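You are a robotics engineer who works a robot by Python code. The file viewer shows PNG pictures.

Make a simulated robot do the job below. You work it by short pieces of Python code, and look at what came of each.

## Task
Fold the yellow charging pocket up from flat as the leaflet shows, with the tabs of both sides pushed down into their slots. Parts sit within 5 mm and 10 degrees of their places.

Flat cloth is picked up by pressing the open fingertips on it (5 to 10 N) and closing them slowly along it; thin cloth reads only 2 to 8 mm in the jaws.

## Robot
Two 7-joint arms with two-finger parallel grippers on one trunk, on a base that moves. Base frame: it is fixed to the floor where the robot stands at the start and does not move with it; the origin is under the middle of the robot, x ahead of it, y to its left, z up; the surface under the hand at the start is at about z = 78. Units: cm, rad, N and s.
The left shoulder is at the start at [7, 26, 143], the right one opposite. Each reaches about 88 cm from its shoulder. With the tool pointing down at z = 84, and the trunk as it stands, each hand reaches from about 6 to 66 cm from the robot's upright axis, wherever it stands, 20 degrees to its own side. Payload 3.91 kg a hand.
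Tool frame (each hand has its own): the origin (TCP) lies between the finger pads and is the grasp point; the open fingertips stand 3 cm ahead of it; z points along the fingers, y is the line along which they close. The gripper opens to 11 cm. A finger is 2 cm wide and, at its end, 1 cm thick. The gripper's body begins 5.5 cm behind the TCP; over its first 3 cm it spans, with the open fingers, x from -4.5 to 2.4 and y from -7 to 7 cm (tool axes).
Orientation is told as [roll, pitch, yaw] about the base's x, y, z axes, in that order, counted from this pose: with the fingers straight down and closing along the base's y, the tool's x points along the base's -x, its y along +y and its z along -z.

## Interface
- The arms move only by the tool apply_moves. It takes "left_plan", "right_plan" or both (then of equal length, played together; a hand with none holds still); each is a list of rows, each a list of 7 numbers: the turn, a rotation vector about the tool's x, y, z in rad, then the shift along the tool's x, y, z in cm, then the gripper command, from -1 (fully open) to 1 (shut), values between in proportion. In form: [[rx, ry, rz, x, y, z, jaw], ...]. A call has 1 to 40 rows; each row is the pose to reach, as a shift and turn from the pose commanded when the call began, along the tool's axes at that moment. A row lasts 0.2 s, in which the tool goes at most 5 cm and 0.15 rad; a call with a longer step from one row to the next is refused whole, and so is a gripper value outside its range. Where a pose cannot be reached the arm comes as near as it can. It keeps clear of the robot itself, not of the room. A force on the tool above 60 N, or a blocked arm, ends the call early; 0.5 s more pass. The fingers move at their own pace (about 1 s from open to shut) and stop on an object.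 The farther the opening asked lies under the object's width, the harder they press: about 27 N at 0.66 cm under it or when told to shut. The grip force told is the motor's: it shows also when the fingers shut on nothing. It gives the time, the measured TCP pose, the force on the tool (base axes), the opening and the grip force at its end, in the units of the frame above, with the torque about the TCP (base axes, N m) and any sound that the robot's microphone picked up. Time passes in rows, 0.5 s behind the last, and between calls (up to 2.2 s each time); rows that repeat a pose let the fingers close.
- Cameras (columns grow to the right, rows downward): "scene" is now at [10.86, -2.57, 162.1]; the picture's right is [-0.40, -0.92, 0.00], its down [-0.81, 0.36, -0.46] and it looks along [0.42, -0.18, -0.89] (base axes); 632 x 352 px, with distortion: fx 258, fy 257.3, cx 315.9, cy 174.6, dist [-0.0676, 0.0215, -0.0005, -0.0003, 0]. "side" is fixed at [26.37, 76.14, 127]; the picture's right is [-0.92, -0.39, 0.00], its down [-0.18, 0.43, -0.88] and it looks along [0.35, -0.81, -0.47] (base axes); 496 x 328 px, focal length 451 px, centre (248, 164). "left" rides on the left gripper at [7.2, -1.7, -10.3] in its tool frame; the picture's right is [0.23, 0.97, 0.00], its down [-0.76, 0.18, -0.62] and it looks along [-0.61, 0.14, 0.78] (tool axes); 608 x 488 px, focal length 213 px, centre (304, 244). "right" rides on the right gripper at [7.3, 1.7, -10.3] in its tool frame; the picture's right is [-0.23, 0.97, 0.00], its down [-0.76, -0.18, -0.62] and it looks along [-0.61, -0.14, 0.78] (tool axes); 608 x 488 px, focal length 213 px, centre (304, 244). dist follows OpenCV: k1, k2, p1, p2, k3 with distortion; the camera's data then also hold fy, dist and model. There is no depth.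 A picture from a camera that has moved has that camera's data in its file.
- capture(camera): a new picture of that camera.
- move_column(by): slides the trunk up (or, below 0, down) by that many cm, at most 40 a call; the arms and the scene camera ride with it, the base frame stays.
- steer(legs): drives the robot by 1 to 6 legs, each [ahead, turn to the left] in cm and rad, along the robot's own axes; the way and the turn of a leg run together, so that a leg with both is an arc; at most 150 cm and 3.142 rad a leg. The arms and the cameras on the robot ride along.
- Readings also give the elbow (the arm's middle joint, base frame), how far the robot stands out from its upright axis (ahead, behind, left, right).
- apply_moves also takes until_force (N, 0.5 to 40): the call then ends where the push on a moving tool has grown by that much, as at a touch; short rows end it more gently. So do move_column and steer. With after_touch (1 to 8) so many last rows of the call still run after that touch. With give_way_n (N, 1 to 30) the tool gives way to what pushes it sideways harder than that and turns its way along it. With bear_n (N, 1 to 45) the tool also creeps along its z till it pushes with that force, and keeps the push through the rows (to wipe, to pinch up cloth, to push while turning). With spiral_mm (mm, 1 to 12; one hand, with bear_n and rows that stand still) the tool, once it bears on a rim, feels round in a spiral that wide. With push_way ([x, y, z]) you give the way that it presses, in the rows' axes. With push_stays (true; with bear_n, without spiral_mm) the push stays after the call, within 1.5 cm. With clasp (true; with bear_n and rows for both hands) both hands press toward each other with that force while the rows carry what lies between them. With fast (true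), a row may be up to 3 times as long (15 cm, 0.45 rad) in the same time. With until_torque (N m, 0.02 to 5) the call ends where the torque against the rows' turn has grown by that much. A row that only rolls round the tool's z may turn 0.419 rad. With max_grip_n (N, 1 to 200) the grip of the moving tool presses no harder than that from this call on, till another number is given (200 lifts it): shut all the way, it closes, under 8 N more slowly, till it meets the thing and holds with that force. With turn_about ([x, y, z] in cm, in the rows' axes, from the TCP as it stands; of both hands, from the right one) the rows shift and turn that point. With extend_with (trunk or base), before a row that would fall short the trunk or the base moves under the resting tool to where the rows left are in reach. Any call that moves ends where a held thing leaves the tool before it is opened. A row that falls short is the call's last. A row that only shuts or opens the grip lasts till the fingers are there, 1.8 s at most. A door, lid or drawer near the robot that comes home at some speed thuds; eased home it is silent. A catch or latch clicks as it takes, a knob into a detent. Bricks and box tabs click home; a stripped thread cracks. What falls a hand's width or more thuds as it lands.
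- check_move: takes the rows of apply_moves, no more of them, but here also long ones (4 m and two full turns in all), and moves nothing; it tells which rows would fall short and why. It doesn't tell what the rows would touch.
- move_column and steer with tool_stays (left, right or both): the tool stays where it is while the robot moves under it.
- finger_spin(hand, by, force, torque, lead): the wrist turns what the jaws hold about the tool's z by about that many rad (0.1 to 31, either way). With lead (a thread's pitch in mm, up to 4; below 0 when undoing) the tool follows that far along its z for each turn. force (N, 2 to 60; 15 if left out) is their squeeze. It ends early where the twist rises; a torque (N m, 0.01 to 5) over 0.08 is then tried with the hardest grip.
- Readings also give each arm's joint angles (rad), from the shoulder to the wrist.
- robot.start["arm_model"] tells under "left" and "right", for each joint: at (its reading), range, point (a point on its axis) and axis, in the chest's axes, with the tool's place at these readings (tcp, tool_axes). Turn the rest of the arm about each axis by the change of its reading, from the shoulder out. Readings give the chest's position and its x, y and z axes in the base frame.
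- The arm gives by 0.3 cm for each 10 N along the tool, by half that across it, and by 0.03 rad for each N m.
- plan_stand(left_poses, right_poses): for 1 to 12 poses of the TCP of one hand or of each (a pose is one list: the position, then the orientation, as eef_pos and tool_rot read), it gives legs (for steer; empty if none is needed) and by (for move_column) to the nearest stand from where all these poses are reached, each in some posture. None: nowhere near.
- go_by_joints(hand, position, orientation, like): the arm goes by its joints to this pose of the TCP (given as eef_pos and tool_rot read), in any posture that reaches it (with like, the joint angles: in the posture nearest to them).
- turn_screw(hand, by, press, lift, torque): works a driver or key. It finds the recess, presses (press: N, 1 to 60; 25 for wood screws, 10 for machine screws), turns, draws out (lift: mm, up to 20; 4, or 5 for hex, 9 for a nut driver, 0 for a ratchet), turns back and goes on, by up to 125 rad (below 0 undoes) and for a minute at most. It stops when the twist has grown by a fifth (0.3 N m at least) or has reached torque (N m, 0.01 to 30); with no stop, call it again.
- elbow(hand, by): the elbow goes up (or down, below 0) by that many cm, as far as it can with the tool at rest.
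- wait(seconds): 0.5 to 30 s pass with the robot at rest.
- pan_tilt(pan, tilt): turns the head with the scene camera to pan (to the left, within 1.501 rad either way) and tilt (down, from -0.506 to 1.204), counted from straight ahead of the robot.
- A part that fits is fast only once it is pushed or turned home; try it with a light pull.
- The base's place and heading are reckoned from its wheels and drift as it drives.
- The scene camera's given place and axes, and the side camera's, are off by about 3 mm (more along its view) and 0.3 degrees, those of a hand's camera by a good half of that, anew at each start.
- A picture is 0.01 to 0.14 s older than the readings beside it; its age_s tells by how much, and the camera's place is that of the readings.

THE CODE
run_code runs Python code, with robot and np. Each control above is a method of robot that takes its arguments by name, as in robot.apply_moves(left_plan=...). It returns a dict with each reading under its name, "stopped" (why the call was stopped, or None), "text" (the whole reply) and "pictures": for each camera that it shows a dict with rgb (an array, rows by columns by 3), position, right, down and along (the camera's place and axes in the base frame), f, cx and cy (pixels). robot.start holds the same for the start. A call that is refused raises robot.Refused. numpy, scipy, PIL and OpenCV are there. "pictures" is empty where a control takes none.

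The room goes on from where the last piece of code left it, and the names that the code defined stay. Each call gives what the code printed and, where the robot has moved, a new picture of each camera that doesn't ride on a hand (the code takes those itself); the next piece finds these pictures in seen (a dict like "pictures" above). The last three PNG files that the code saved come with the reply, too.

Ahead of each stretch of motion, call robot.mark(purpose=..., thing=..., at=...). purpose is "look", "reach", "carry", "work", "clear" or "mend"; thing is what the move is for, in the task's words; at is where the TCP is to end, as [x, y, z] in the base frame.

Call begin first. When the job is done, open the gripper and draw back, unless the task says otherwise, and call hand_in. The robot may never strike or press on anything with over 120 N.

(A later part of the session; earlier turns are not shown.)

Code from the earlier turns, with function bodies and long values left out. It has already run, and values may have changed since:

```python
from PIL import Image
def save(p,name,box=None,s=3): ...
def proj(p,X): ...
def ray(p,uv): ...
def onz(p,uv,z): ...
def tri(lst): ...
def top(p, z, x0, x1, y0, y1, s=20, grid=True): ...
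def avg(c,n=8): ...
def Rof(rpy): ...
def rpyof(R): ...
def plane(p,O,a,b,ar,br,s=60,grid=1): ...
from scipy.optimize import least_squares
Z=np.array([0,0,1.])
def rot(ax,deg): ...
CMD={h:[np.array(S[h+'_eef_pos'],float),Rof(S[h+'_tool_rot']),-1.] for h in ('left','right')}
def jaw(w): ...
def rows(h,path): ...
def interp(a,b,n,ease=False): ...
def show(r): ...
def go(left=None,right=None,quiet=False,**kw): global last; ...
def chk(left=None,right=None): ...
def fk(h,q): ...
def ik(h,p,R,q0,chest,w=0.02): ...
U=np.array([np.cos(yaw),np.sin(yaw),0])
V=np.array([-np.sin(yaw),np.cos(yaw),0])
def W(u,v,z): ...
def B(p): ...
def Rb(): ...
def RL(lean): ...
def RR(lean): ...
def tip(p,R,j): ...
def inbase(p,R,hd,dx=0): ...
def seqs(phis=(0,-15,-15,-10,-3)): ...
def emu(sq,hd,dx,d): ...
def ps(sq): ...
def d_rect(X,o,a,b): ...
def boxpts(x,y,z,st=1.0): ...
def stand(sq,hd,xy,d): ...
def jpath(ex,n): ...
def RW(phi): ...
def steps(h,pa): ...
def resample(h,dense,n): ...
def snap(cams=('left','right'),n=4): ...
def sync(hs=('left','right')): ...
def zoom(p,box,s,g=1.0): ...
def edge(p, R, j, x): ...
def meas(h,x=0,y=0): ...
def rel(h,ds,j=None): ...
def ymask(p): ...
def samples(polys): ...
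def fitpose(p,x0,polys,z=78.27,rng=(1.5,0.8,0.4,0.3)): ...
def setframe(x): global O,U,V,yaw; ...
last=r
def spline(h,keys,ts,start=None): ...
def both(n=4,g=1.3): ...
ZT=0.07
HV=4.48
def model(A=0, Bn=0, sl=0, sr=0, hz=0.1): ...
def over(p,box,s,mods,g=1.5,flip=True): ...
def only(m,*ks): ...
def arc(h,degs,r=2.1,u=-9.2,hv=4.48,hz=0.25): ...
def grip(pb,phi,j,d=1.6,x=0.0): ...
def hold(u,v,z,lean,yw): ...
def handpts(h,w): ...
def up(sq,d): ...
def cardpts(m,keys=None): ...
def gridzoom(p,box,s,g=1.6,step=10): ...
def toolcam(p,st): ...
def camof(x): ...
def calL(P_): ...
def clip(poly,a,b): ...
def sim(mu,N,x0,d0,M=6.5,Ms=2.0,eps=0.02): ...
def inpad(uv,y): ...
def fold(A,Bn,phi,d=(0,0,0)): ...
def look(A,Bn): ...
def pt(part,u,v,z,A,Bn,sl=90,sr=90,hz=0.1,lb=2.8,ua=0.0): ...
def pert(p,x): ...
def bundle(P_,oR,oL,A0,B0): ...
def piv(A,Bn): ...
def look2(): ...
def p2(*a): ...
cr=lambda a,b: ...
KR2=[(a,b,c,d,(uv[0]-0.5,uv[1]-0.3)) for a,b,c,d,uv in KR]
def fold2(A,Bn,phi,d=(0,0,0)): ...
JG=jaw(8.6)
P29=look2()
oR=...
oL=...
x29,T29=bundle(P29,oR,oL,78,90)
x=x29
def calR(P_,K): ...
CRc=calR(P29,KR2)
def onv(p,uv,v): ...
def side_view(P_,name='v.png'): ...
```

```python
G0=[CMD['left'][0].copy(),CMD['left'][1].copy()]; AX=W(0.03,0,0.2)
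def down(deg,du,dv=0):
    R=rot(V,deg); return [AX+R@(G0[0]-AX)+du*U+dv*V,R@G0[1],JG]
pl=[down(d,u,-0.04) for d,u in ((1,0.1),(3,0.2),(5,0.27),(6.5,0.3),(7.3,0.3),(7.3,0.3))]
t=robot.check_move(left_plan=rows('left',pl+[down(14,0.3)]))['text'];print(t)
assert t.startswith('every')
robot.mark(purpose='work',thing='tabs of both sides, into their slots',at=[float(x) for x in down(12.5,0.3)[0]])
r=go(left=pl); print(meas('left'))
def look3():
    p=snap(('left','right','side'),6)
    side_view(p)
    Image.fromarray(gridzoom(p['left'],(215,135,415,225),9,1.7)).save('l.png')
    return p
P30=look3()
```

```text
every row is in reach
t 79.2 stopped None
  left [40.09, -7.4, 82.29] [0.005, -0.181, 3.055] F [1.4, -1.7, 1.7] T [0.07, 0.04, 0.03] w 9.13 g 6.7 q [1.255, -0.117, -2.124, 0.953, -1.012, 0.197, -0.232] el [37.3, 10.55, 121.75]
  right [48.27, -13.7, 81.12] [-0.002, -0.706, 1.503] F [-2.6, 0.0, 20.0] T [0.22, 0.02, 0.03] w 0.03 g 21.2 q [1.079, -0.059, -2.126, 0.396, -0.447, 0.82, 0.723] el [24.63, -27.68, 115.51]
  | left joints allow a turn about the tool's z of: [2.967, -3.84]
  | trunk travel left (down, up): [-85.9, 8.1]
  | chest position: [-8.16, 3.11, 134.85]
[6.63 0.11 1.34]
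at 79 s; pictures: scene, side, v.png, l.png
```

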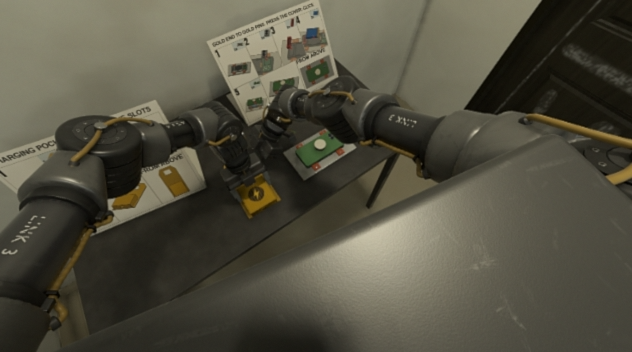

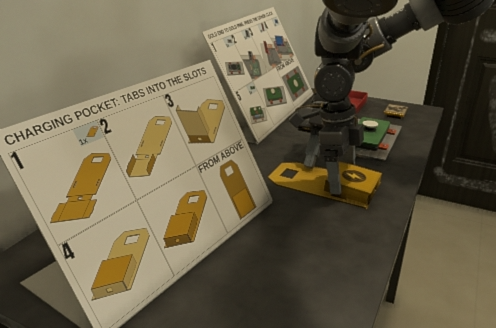

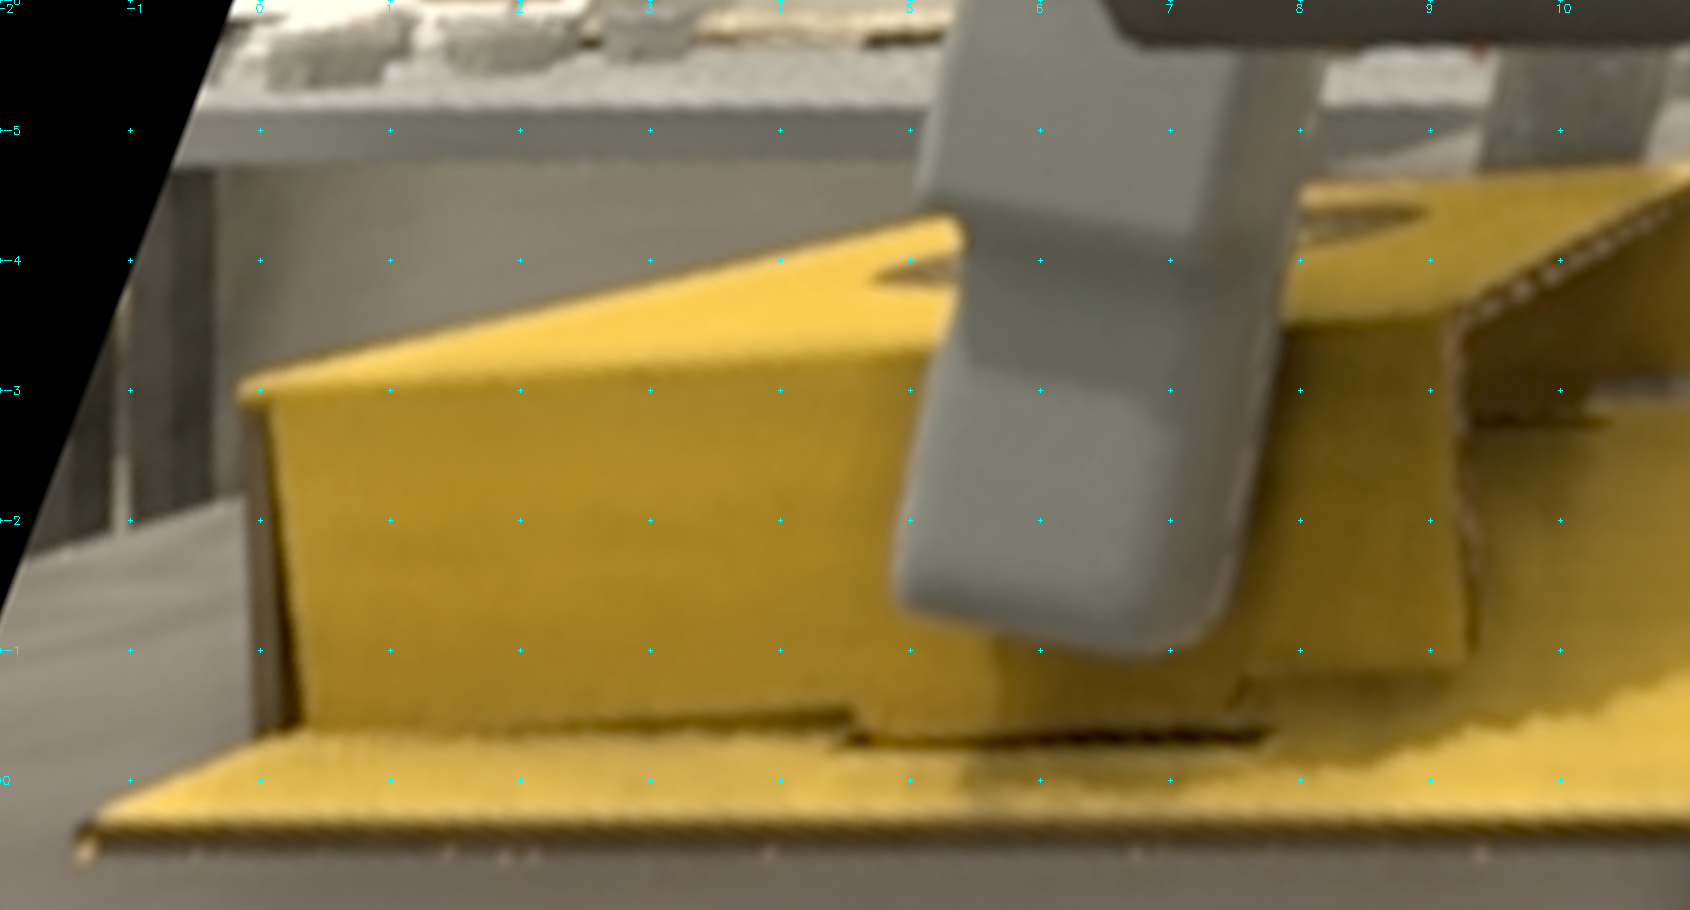

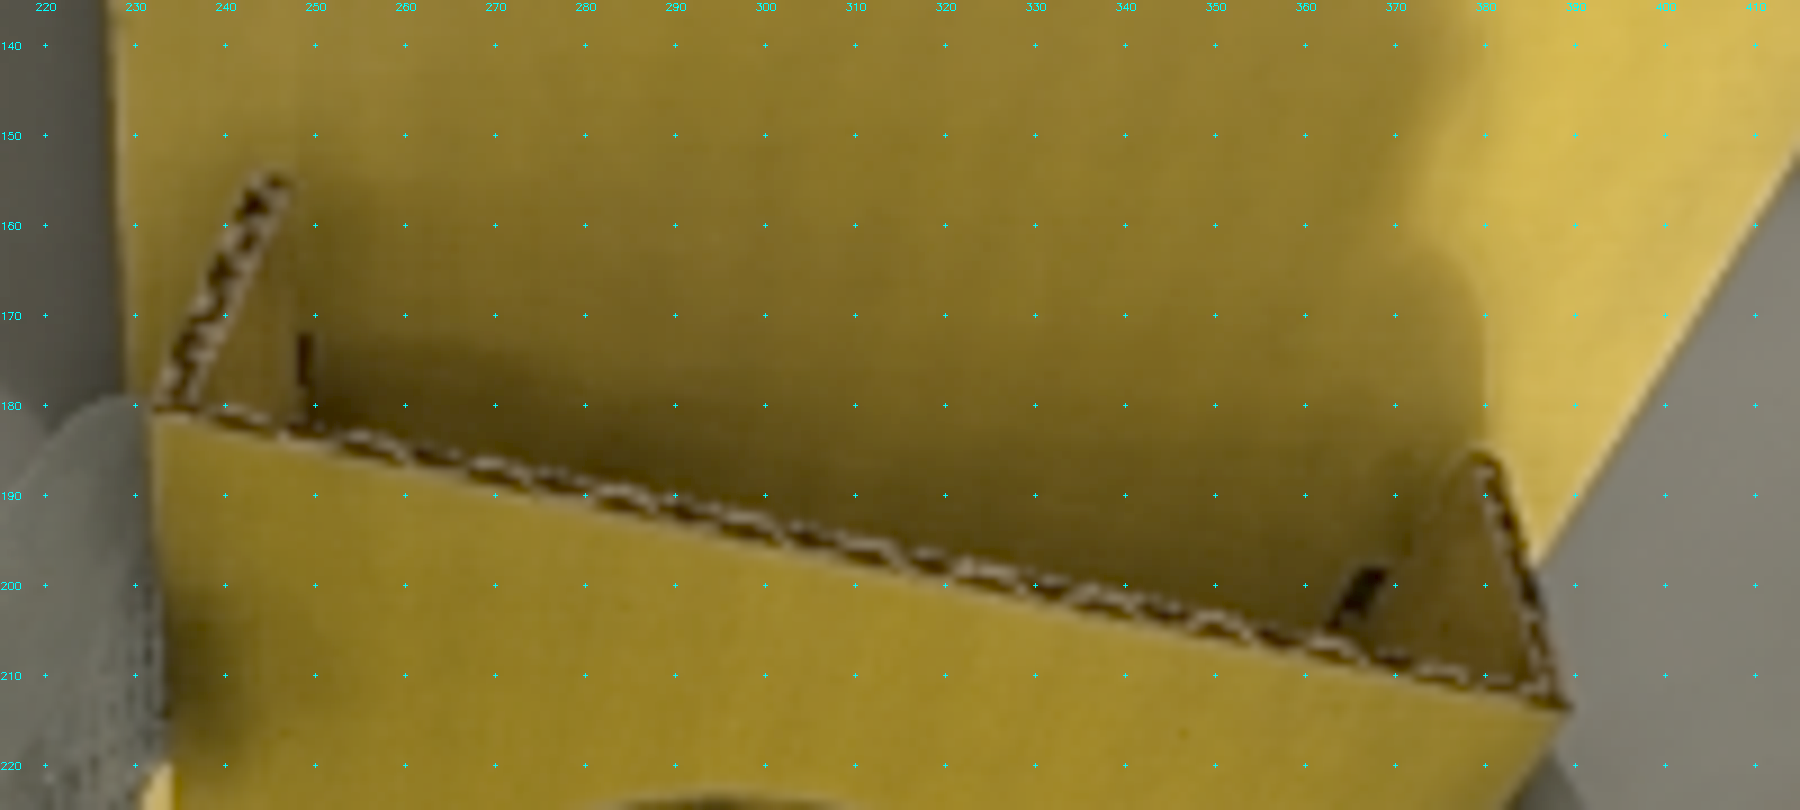

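```python
pl=[down(d,0.31,-0.06) for d in (8.3,9.3,10.3,11.1,11.8,12.4,12.4,12.4)]
r=go(left=pl); print(meas('left'))
P31=look3()
```

```text
t 80.9 stopped None
  left [40.45, -7.56, 81.77] [0.002, -0.273, 3.054] F [-1.0, -1.4, 4.8] T [-0.02, 0.02, -0.02] w 9.13 g 6.5 q [1.225, -0.183, -2.182, 0.752, -1.035, 0.393, -0.333] el [35.91, 8.42, 120.73]
  right [48.26, -13.7, 81.12] [-0.005, -0.706, 1.505] F [-1.5, -1.2, 18.9] T [0.19, 0.06, 0.06] w 0.03 g 21.5 q [1.079, -0.061, -2.126, 0.393, -0.445, 0.82, 0.723] el [24.56, -27.57, 115.63]
  | left_mean force: [-0.8, -0.89, 5.56]
  | right_mean force: [-1.25, -0.16, 18.43]
  | left joints allow a turn about the tool's z of: [2.967, -4.014]
  | trunk travel left (down, up): [-85.9, 8.1]
  | chest position: [-8.29, 3.15, 134.93]
  | heard: click, click
[ 6.73 -0.01  0.88]
at 81 s; pictures: scene, side, v.png, l.png
```

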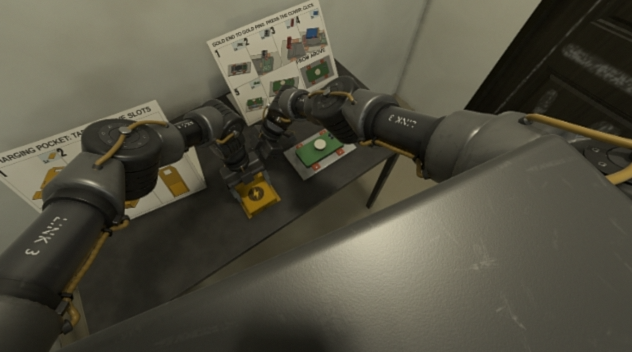

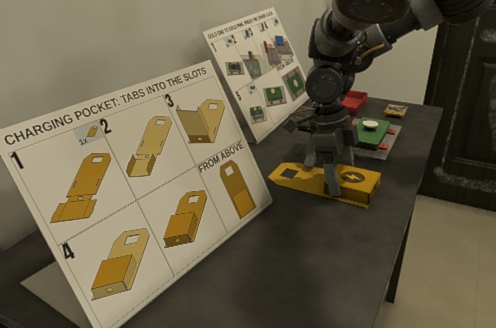

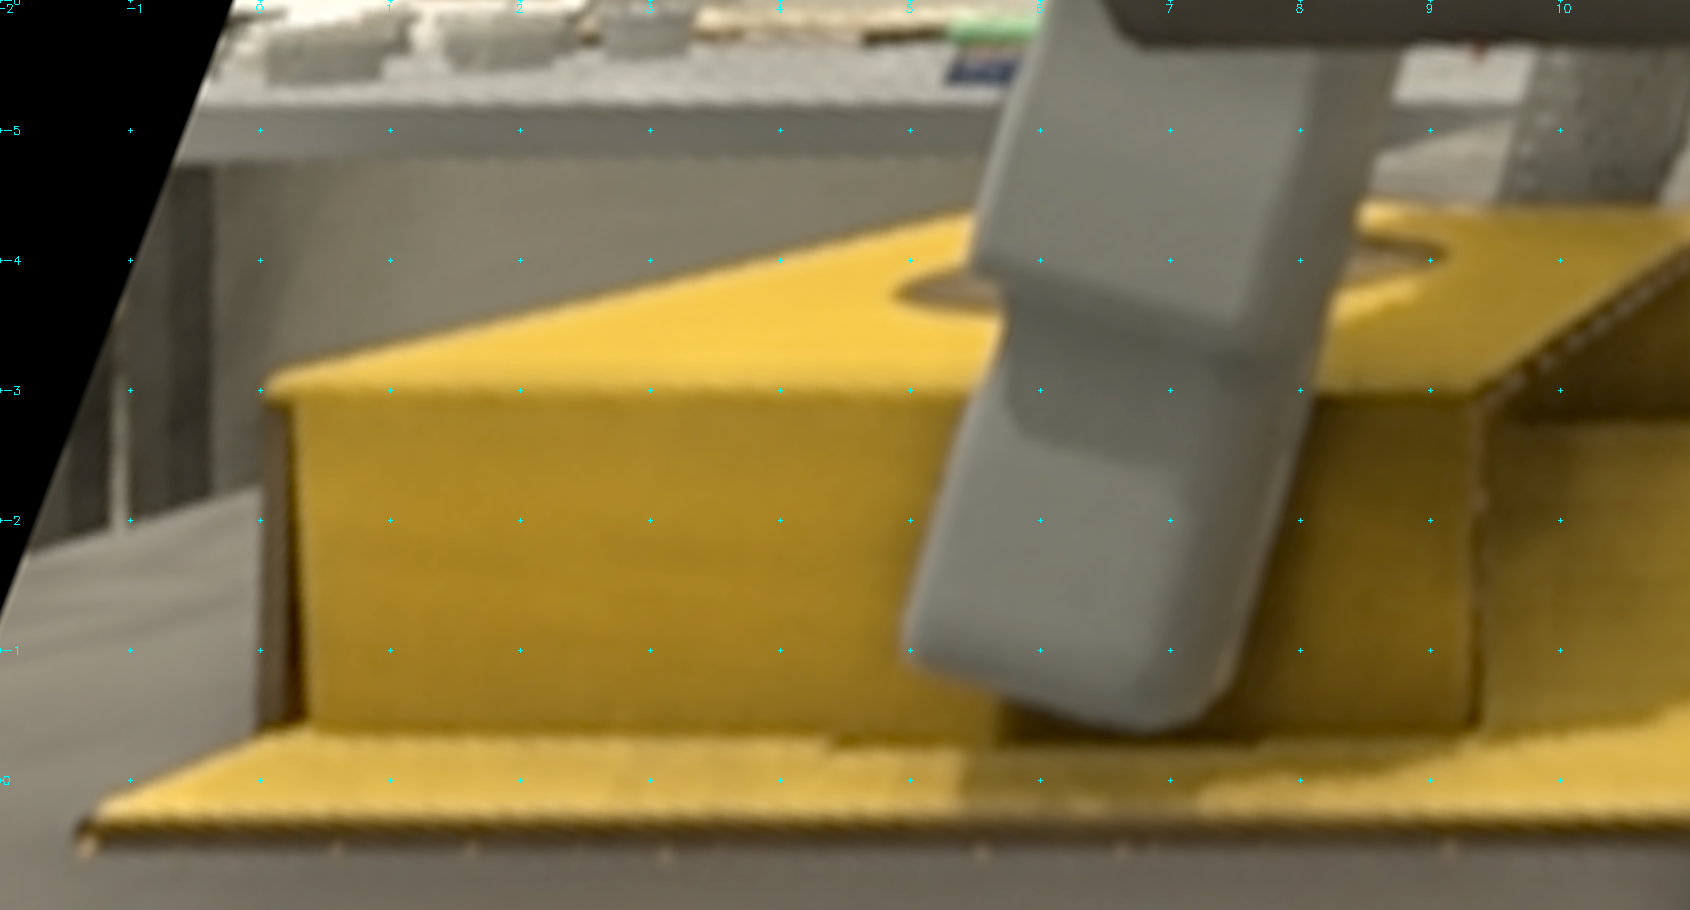

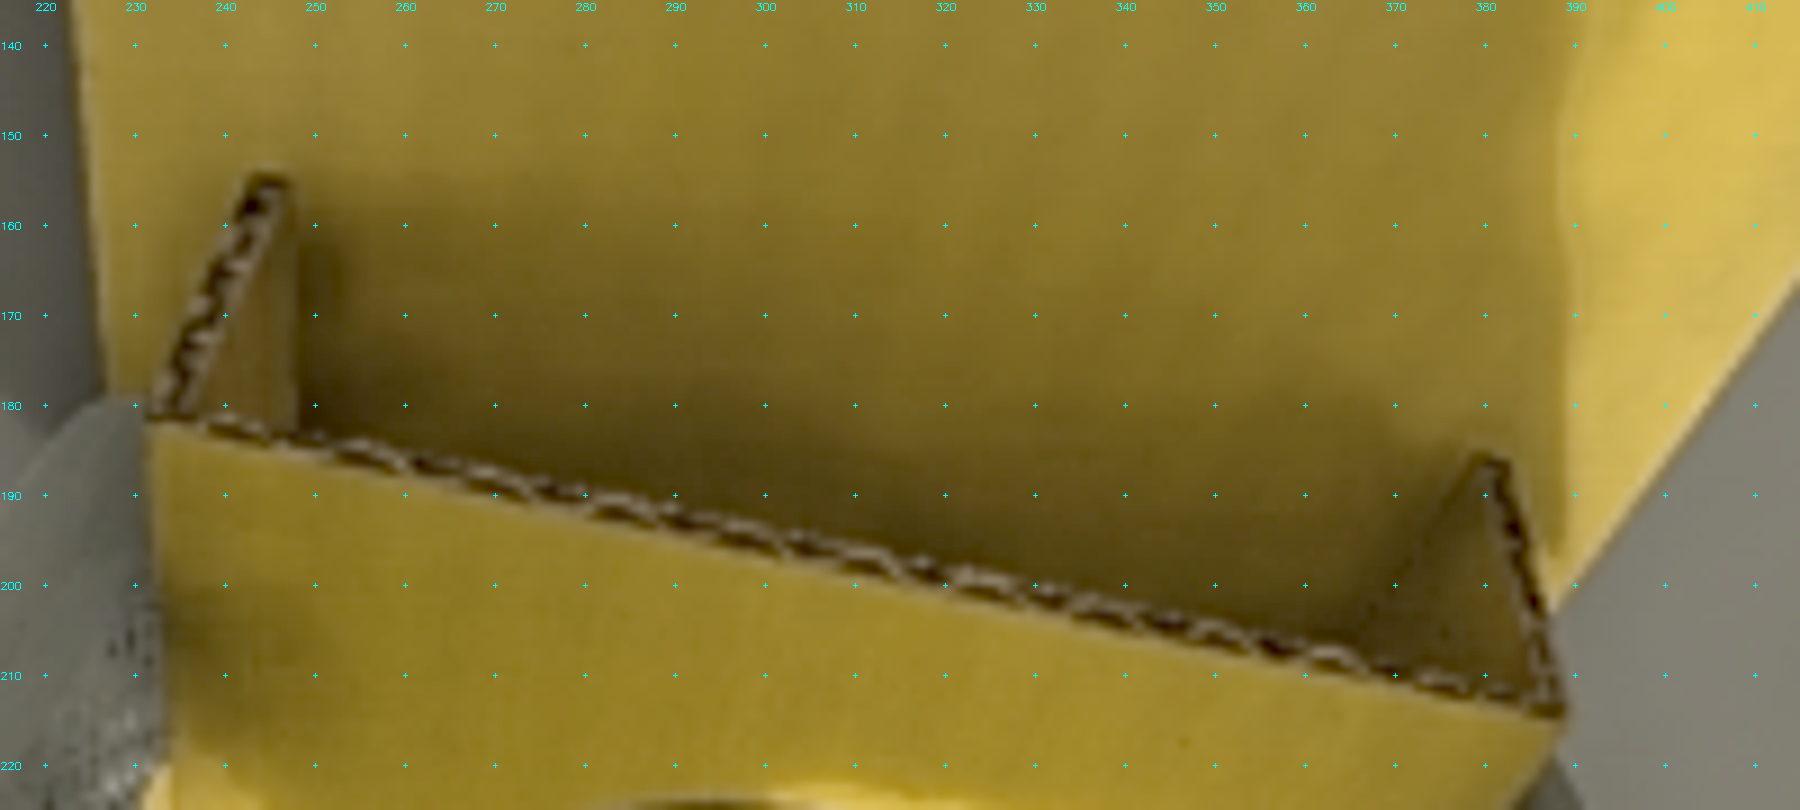

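```python
pl=[down(d,0.29,-0.06) for d in (11.6,11.0,10.5,10.2,10.2,10.2,10.2)]
robot.mark(purpose='work',thing='tabs, checked with a light pull',at=[float(x) for x in pl[-1][0]])
r=go(left=pl); print(meas('left'))
P32=look3()
```

```text
t 82.4 stopped None
  left [40.28, -7.54, 81.95] [0.001, -0.236, 3.058] F [-0.1, -1.1, 0.4] T [-0.05, -0.02, -0.04] w 9.13 g 6.4 q [1.234, -0.155, -2.154, 0.829, -1.028, 0.309, -0.297] el [36.65, 9.04, 120.94]
  right [48.27, -13.7, 81.12] [-0.002, -0.706, 1.503] F [-2.3, 0.0, 19.2] T [0.22, 0.07, 0.01] w 0.03 g 21.5 q [1.079, -0.061, -2.126, 0.394, -0.445, 0.822, 0.723] el [24.56, -27.57, 115.63]
  | left_mean force: [-0.07, -1.75, -0.01]
  | right_mean force: [-2.35, -0.36, 19.57]
  | left joints allow a turn about the tool's z of: [2.967, -4.014]
  | trunk travel left (down, up): [-85.9, 8.1]
  | chest position: [-8.25, 3.13, 134.92]
[ 6.67 -0.    1.03]
at 82 s; pictures: scene, side, v.png, l.png
```

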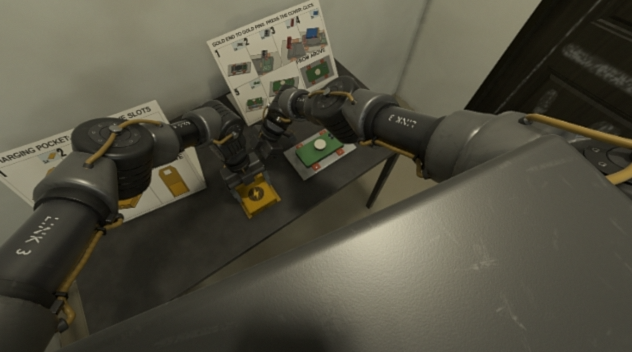

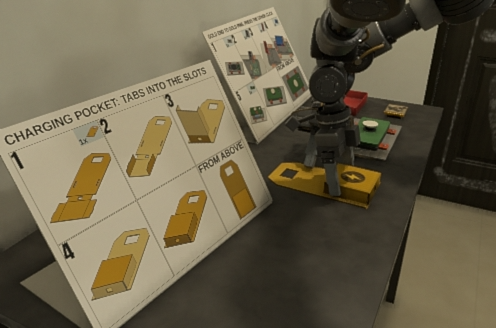

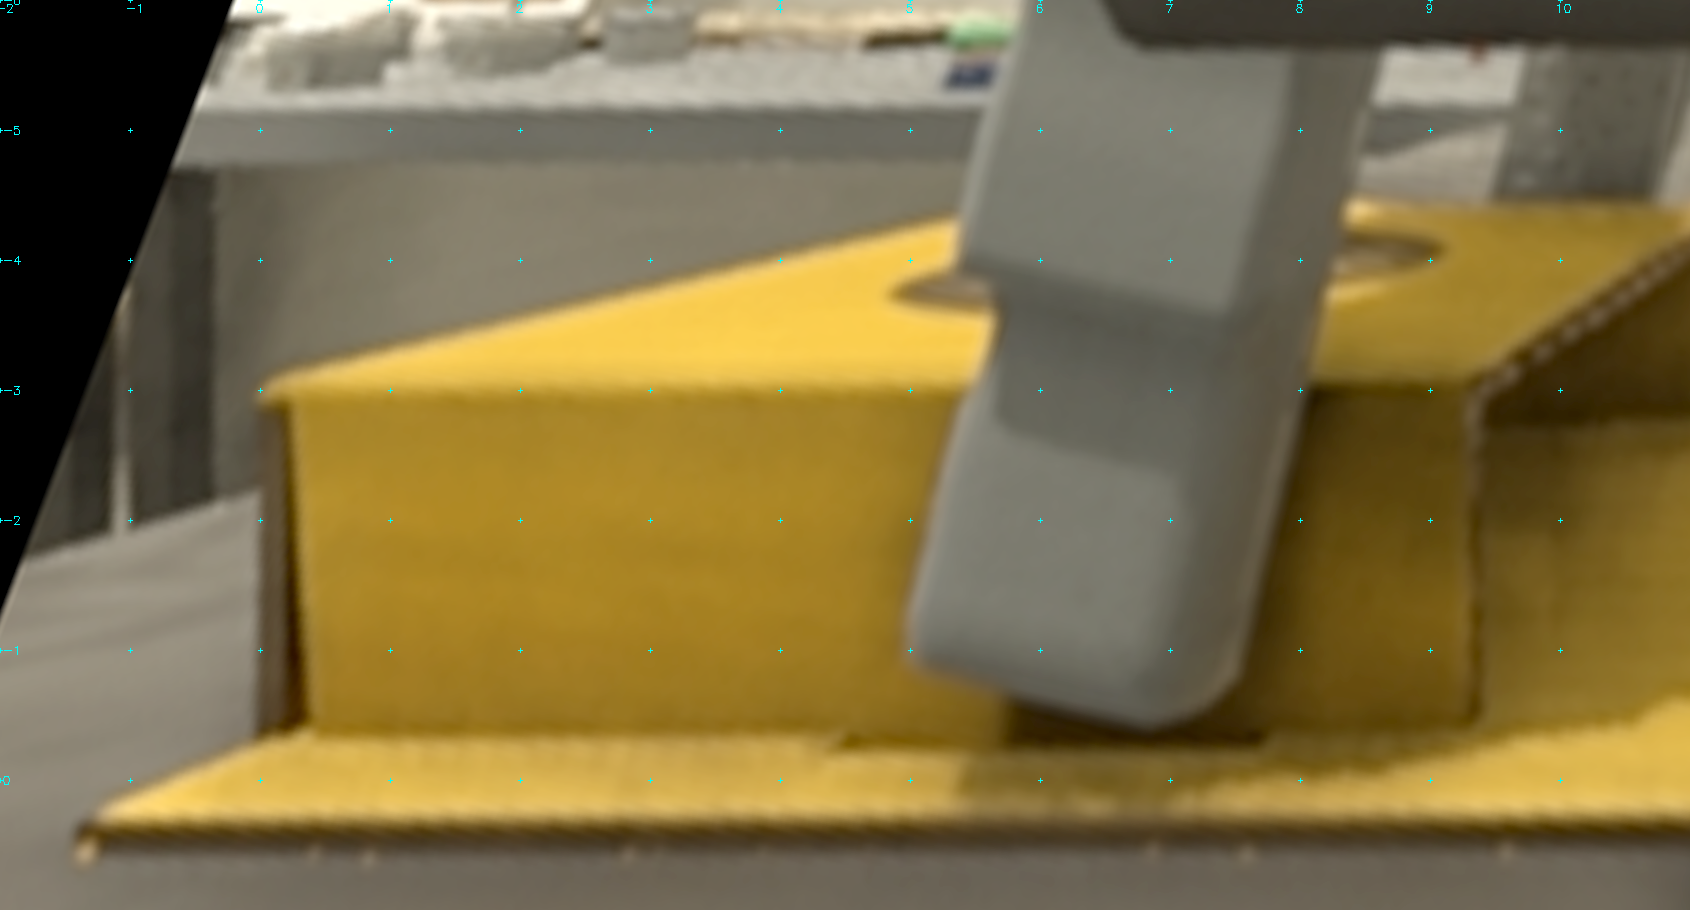

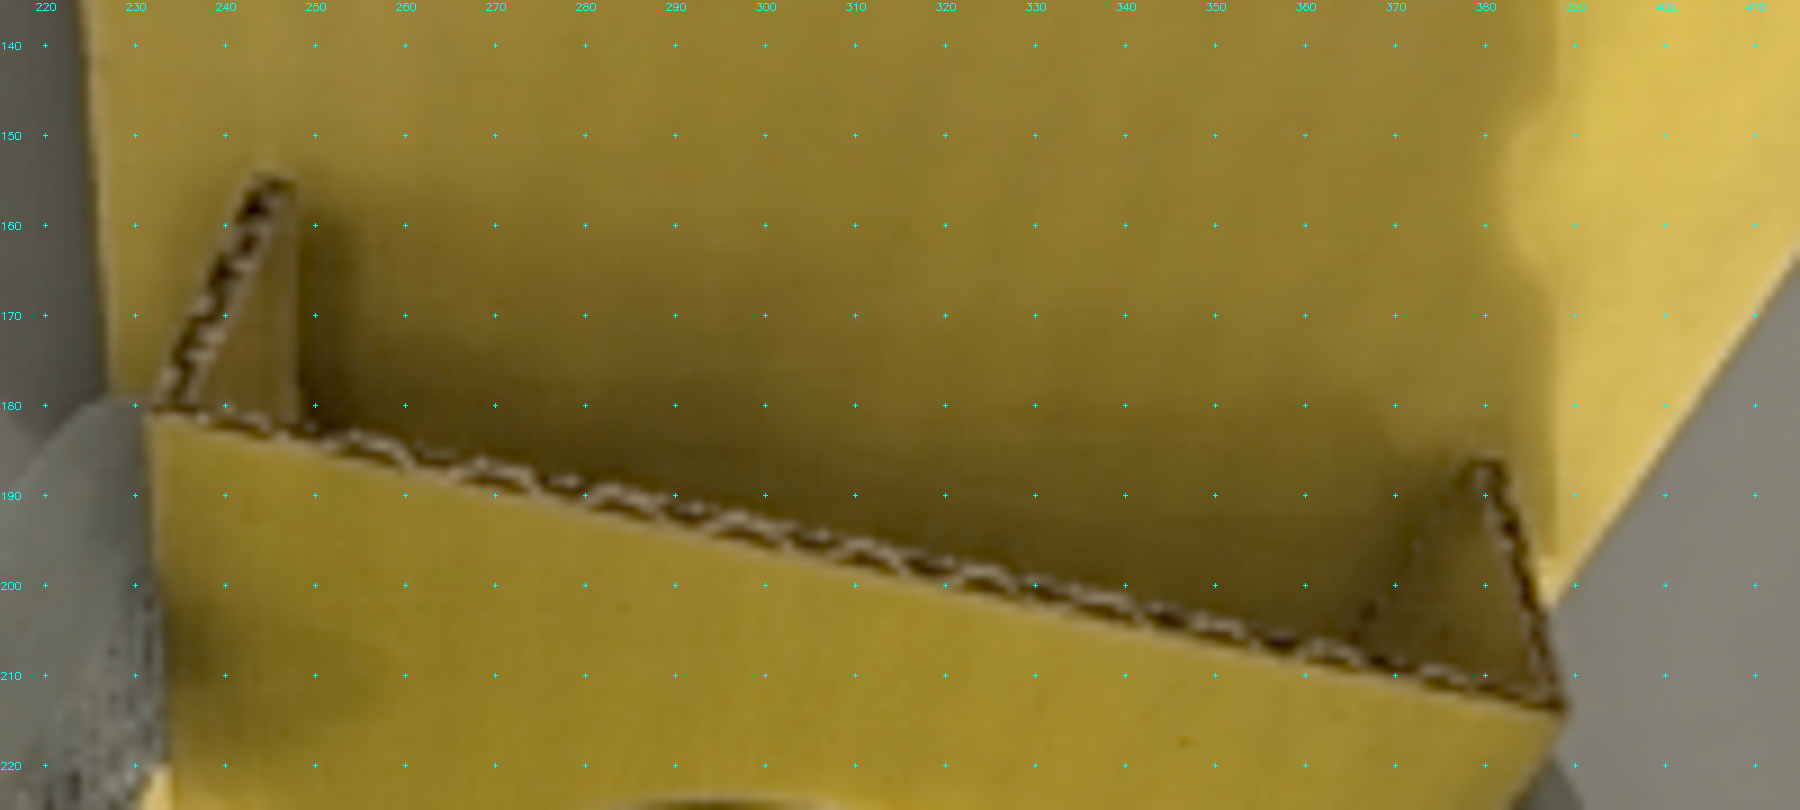

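```python
r=go(left=rel('left',[(0,0,0.06),(0,0,0.11),(0,0,0.11),(0,0,0.11),(0,0,0.11)])); print(meas('left'))
P33=snap(); side_view(P33,'pull.png')
fz=r['left_mean force'][2]
if fz<-0.5 and 'heard' not in r['text']:
    p0,R0_,_=CMD['left']
    pl=[[p0-0.08*Z,R0_,jaw(10.2)]]*3
    pl+=spline('left',[tip(W(6.3,0.1,4.6),RW(8),jaw(10.4)),tip(W(4,2,8),RW(0),-1)],[4,7],start=pl[-1])
    t=robot.check_move(left_plan=rows('left',pl))['text'];print(t)
    assert t.startswith('every')
    robot.mark(purpose='clear',thing='charging pocket',at=[float(x) for x in pl[-1][0]])
    r=go(left=pl)
    P34=both(6); side_view(P34)
```

```text
t 83.5 stopped None
  left [40.29, -7.5, 82.04] [0.0, -0.227, 3.057] F [3.5, 0.4, -0.8] T [0.0, -0.12, 0.03] w 9.13 g 6.5 q [1.237, -0.15, -2.145, 0.85, -1.028, 0.29, -0.286] el [36.83, 9.61, 121.22]
  right [48.28, -13.69, 81.12] [0.0, -0.704, 1.504] F [-3.9, -0.6, 20.4] T [0.22, 0.02, 0.05] w 0.03 g 21.7 q [1.079, -0.061, -2.126, 0.394, -0.447, 0.822, 0.723] el [24.43, -27.51, 115.91]
  | left_mean force: [2.72, -0.83, -1.08]
  | right_mean force: [-2.86, -0.72, 20.21]
  | left joints allow a turn about the tool's z of: [2.967, -4.538]
  | trunk travel left (down, up): [-85.9, 8.1]
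  | chest position: [-8.07, 3.13, 134.91]
[6.7  0.04 1.12]
every row is in reach
t 87.3 stopped None
  left [37.15, -5.07, 88.67] [0.004, 0.003, 3.056] F [0.1, -0.2, -0.1] T [0.0, 0.0, -0.01] w 11.02 g 0.1 q [1.375, 0.037, -2.023, 1.515, -1.098, -0.171, 0.087] el [40.84, 15.31, 126.43]
  right [48.28, -13.69, 81.12] [-0.002, -0.704, 1.504] F [-2.5, 0.7, 19.5] T [0.21, 0.06, 0.02] w 0.03 g 21.3 q [1.079, -0.061, -2.126, 0.393, -0.445, 0.822, 0.723] el [24.59, -27.46, 115.76]
  | left joints allow a turn about the tool's z of: [3.316, -2.967]
  | trunk travel left (down, up): [-85.9, 8.1]
  | chest position: [-8.1, 3.15, 134.91]
at 87 s; pictures: scene, side, pull.png, h.png, v.png
```

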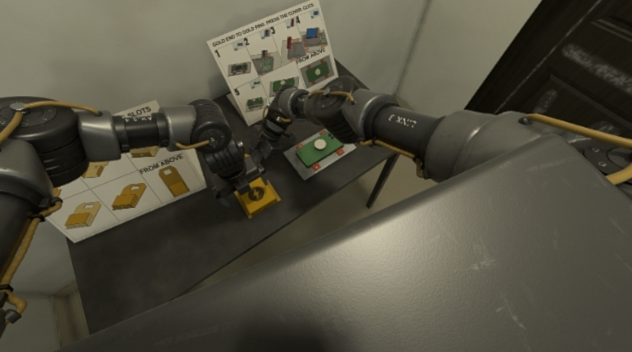

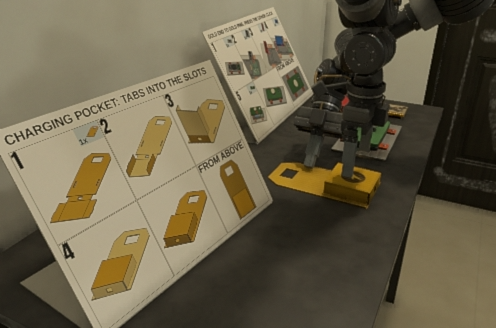

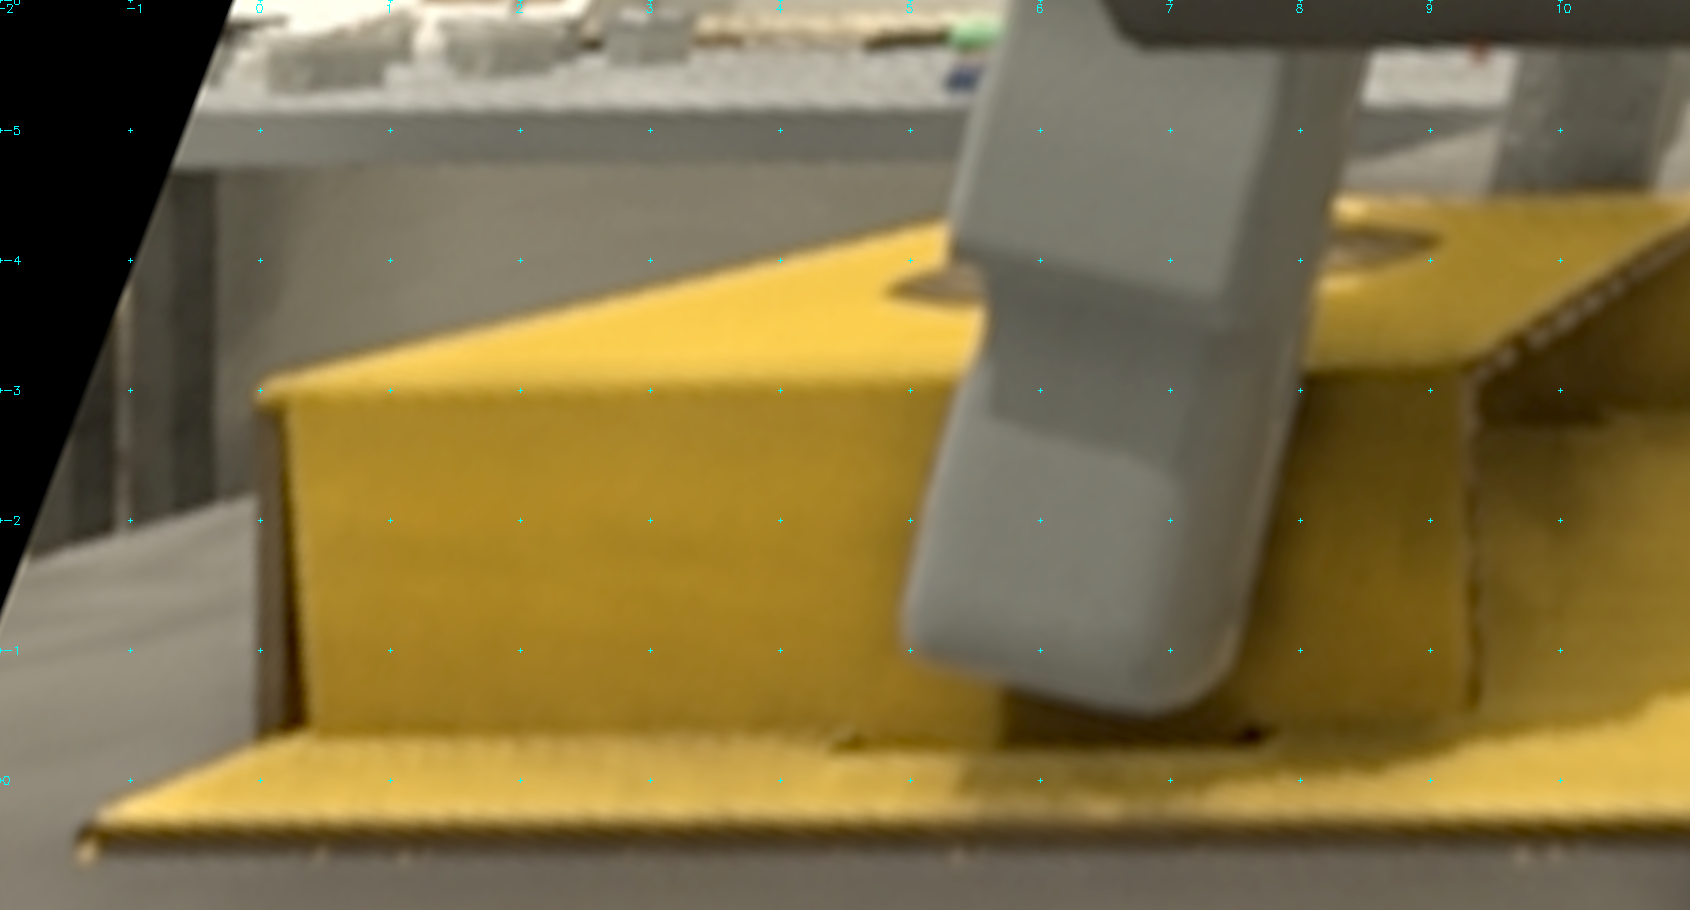

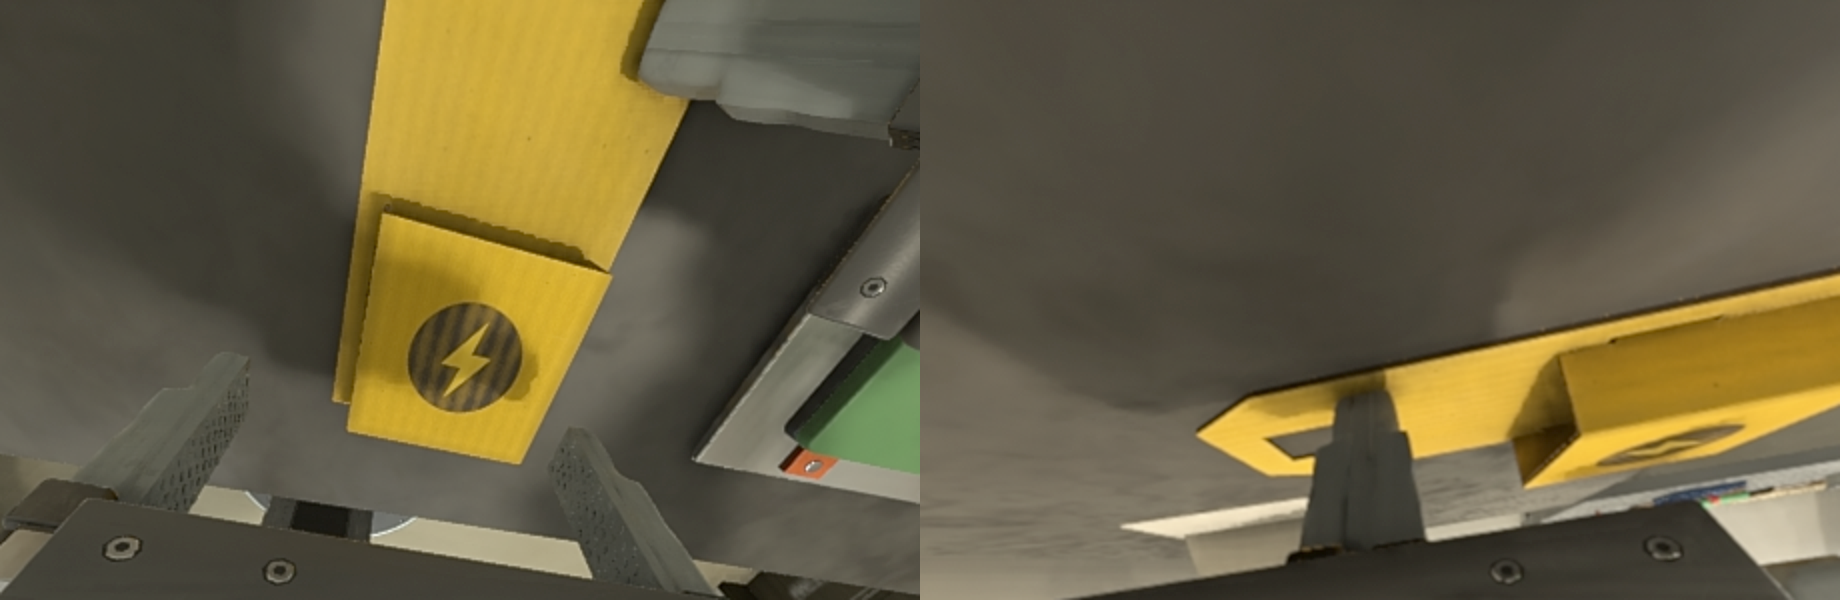

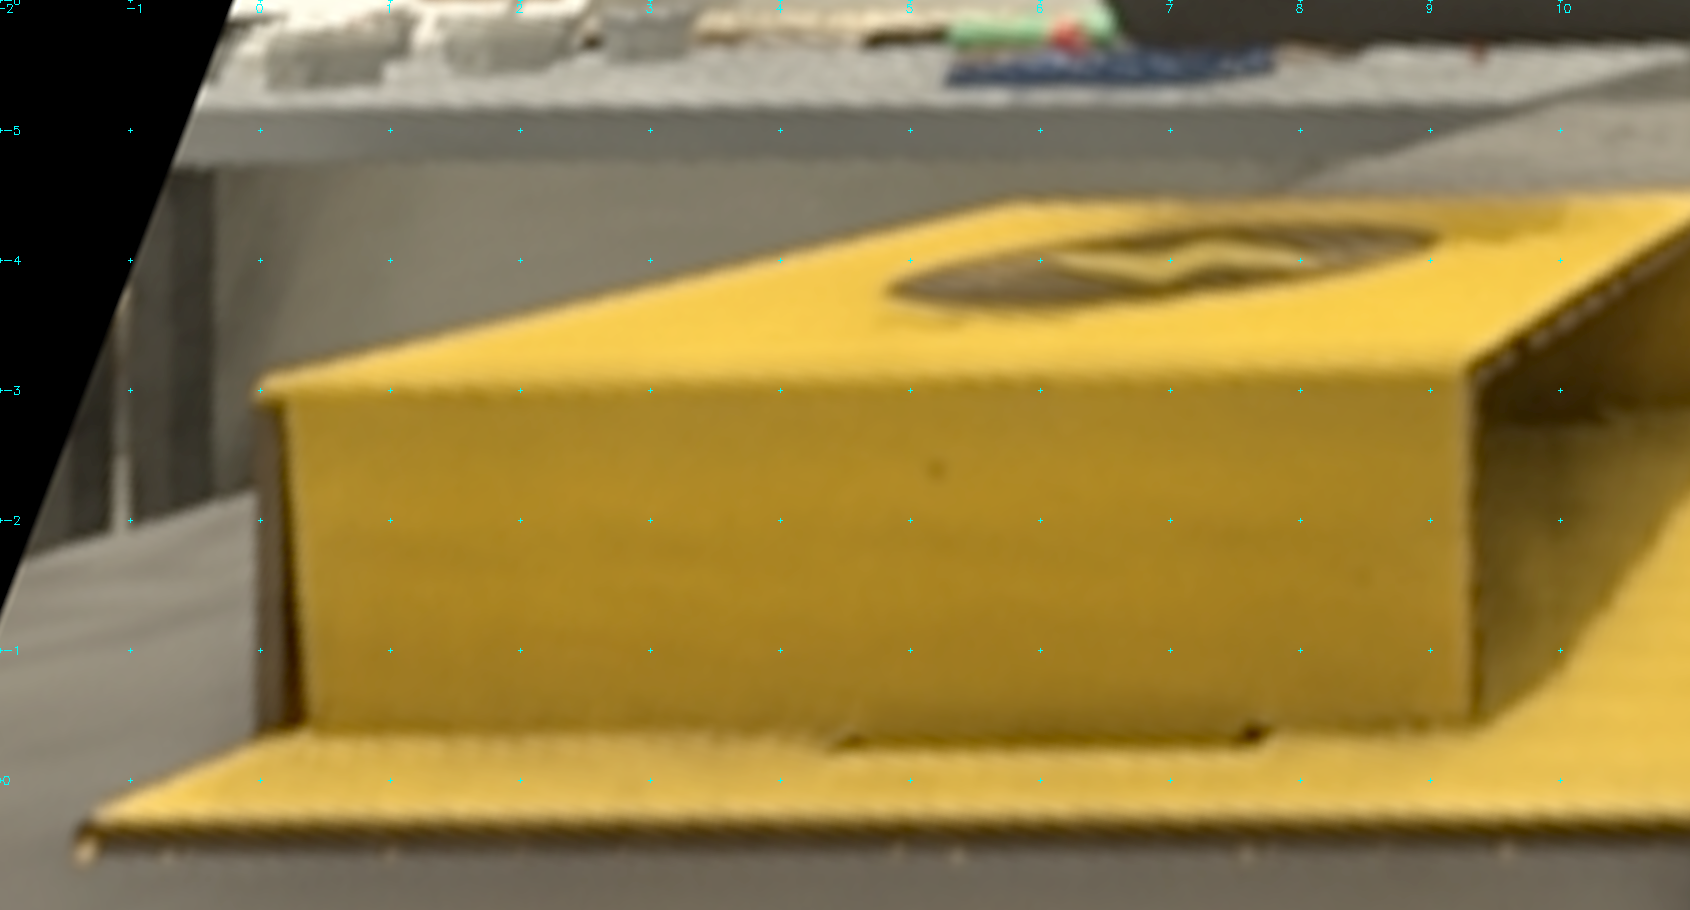

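```python
pl=spline('left',[tip(W(6.0,0.0,4.6),RW(0),jaw(7.7)),tip(W(6.1,-0.05,3.7),RW(0),jaw(7.7))],[5,7])
pl[0][2]=jaw(9.5);pl[1][2]=jaw(8.2)
for x in pl[2:]: x[2]=jaw(7.7)
pd=[tip(W(6.1,-0.05,z),RW(0),jaw(7.7)) for z in np.arange(3.55,2.6,-0.09)]
t=robot.check_move(left_plan=rows('left',pl+pd))['text'];print(t)
assert t.startswith('every')
robot.mark(purpose='work',thing='tabs of both sides, pressed home',at=[float(x) for x in tip(W(6.1,0,3.1),RW(0),0)[0]])
r=go(left=pl+pd,until_force=8); print(meas('left'))
P35=snap(); side_view(P35)
```

```text
every row is in reach
t 91.6 stopped stopped in row 15 (left hand): the force on the tool changed by as much as was asked; the commanded pose now lies on the row's line, as far along as the tool got
  left [39.06, -7.32, 84.04] [0.0, 0.0, 3.054] F [-0.1, 0.2, 1.4] T [0.02, 0.02, -0.01] w 7.79 g 0.0 q [1.288, -0.054, -2.07, 1.234, -1.028, -0.113, -0.066] el [39.12, 12.37, 123.04]
  right [48.29, -13.7, 81.12] [-0.002, -0.71, 1.507] F [-4.0, -0.1, 21.4] T [0.24, 0.08, 0.04] w 0.03 g 21.1 q [1.073, -0.07, -2.138, 0.37, -0.435, 0.841, 0.73] el [24.58, -27.1, 115.47]
  | left joints allow a turn about the tool's z of: [3.142, -3.491]
  | trunk travel left (down, up): [-85.9, 8.1]
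  | chest position: [-8.23, 3.11, 134.79]
  | stopped in row 15 (left hand): the force on the tool changed by as much as was asked; the commanded pose now lies on the row's line, as far along as the tool got
[6.13 0.11 3.04]
at 92 s; pictures: scene, side, v.png
```

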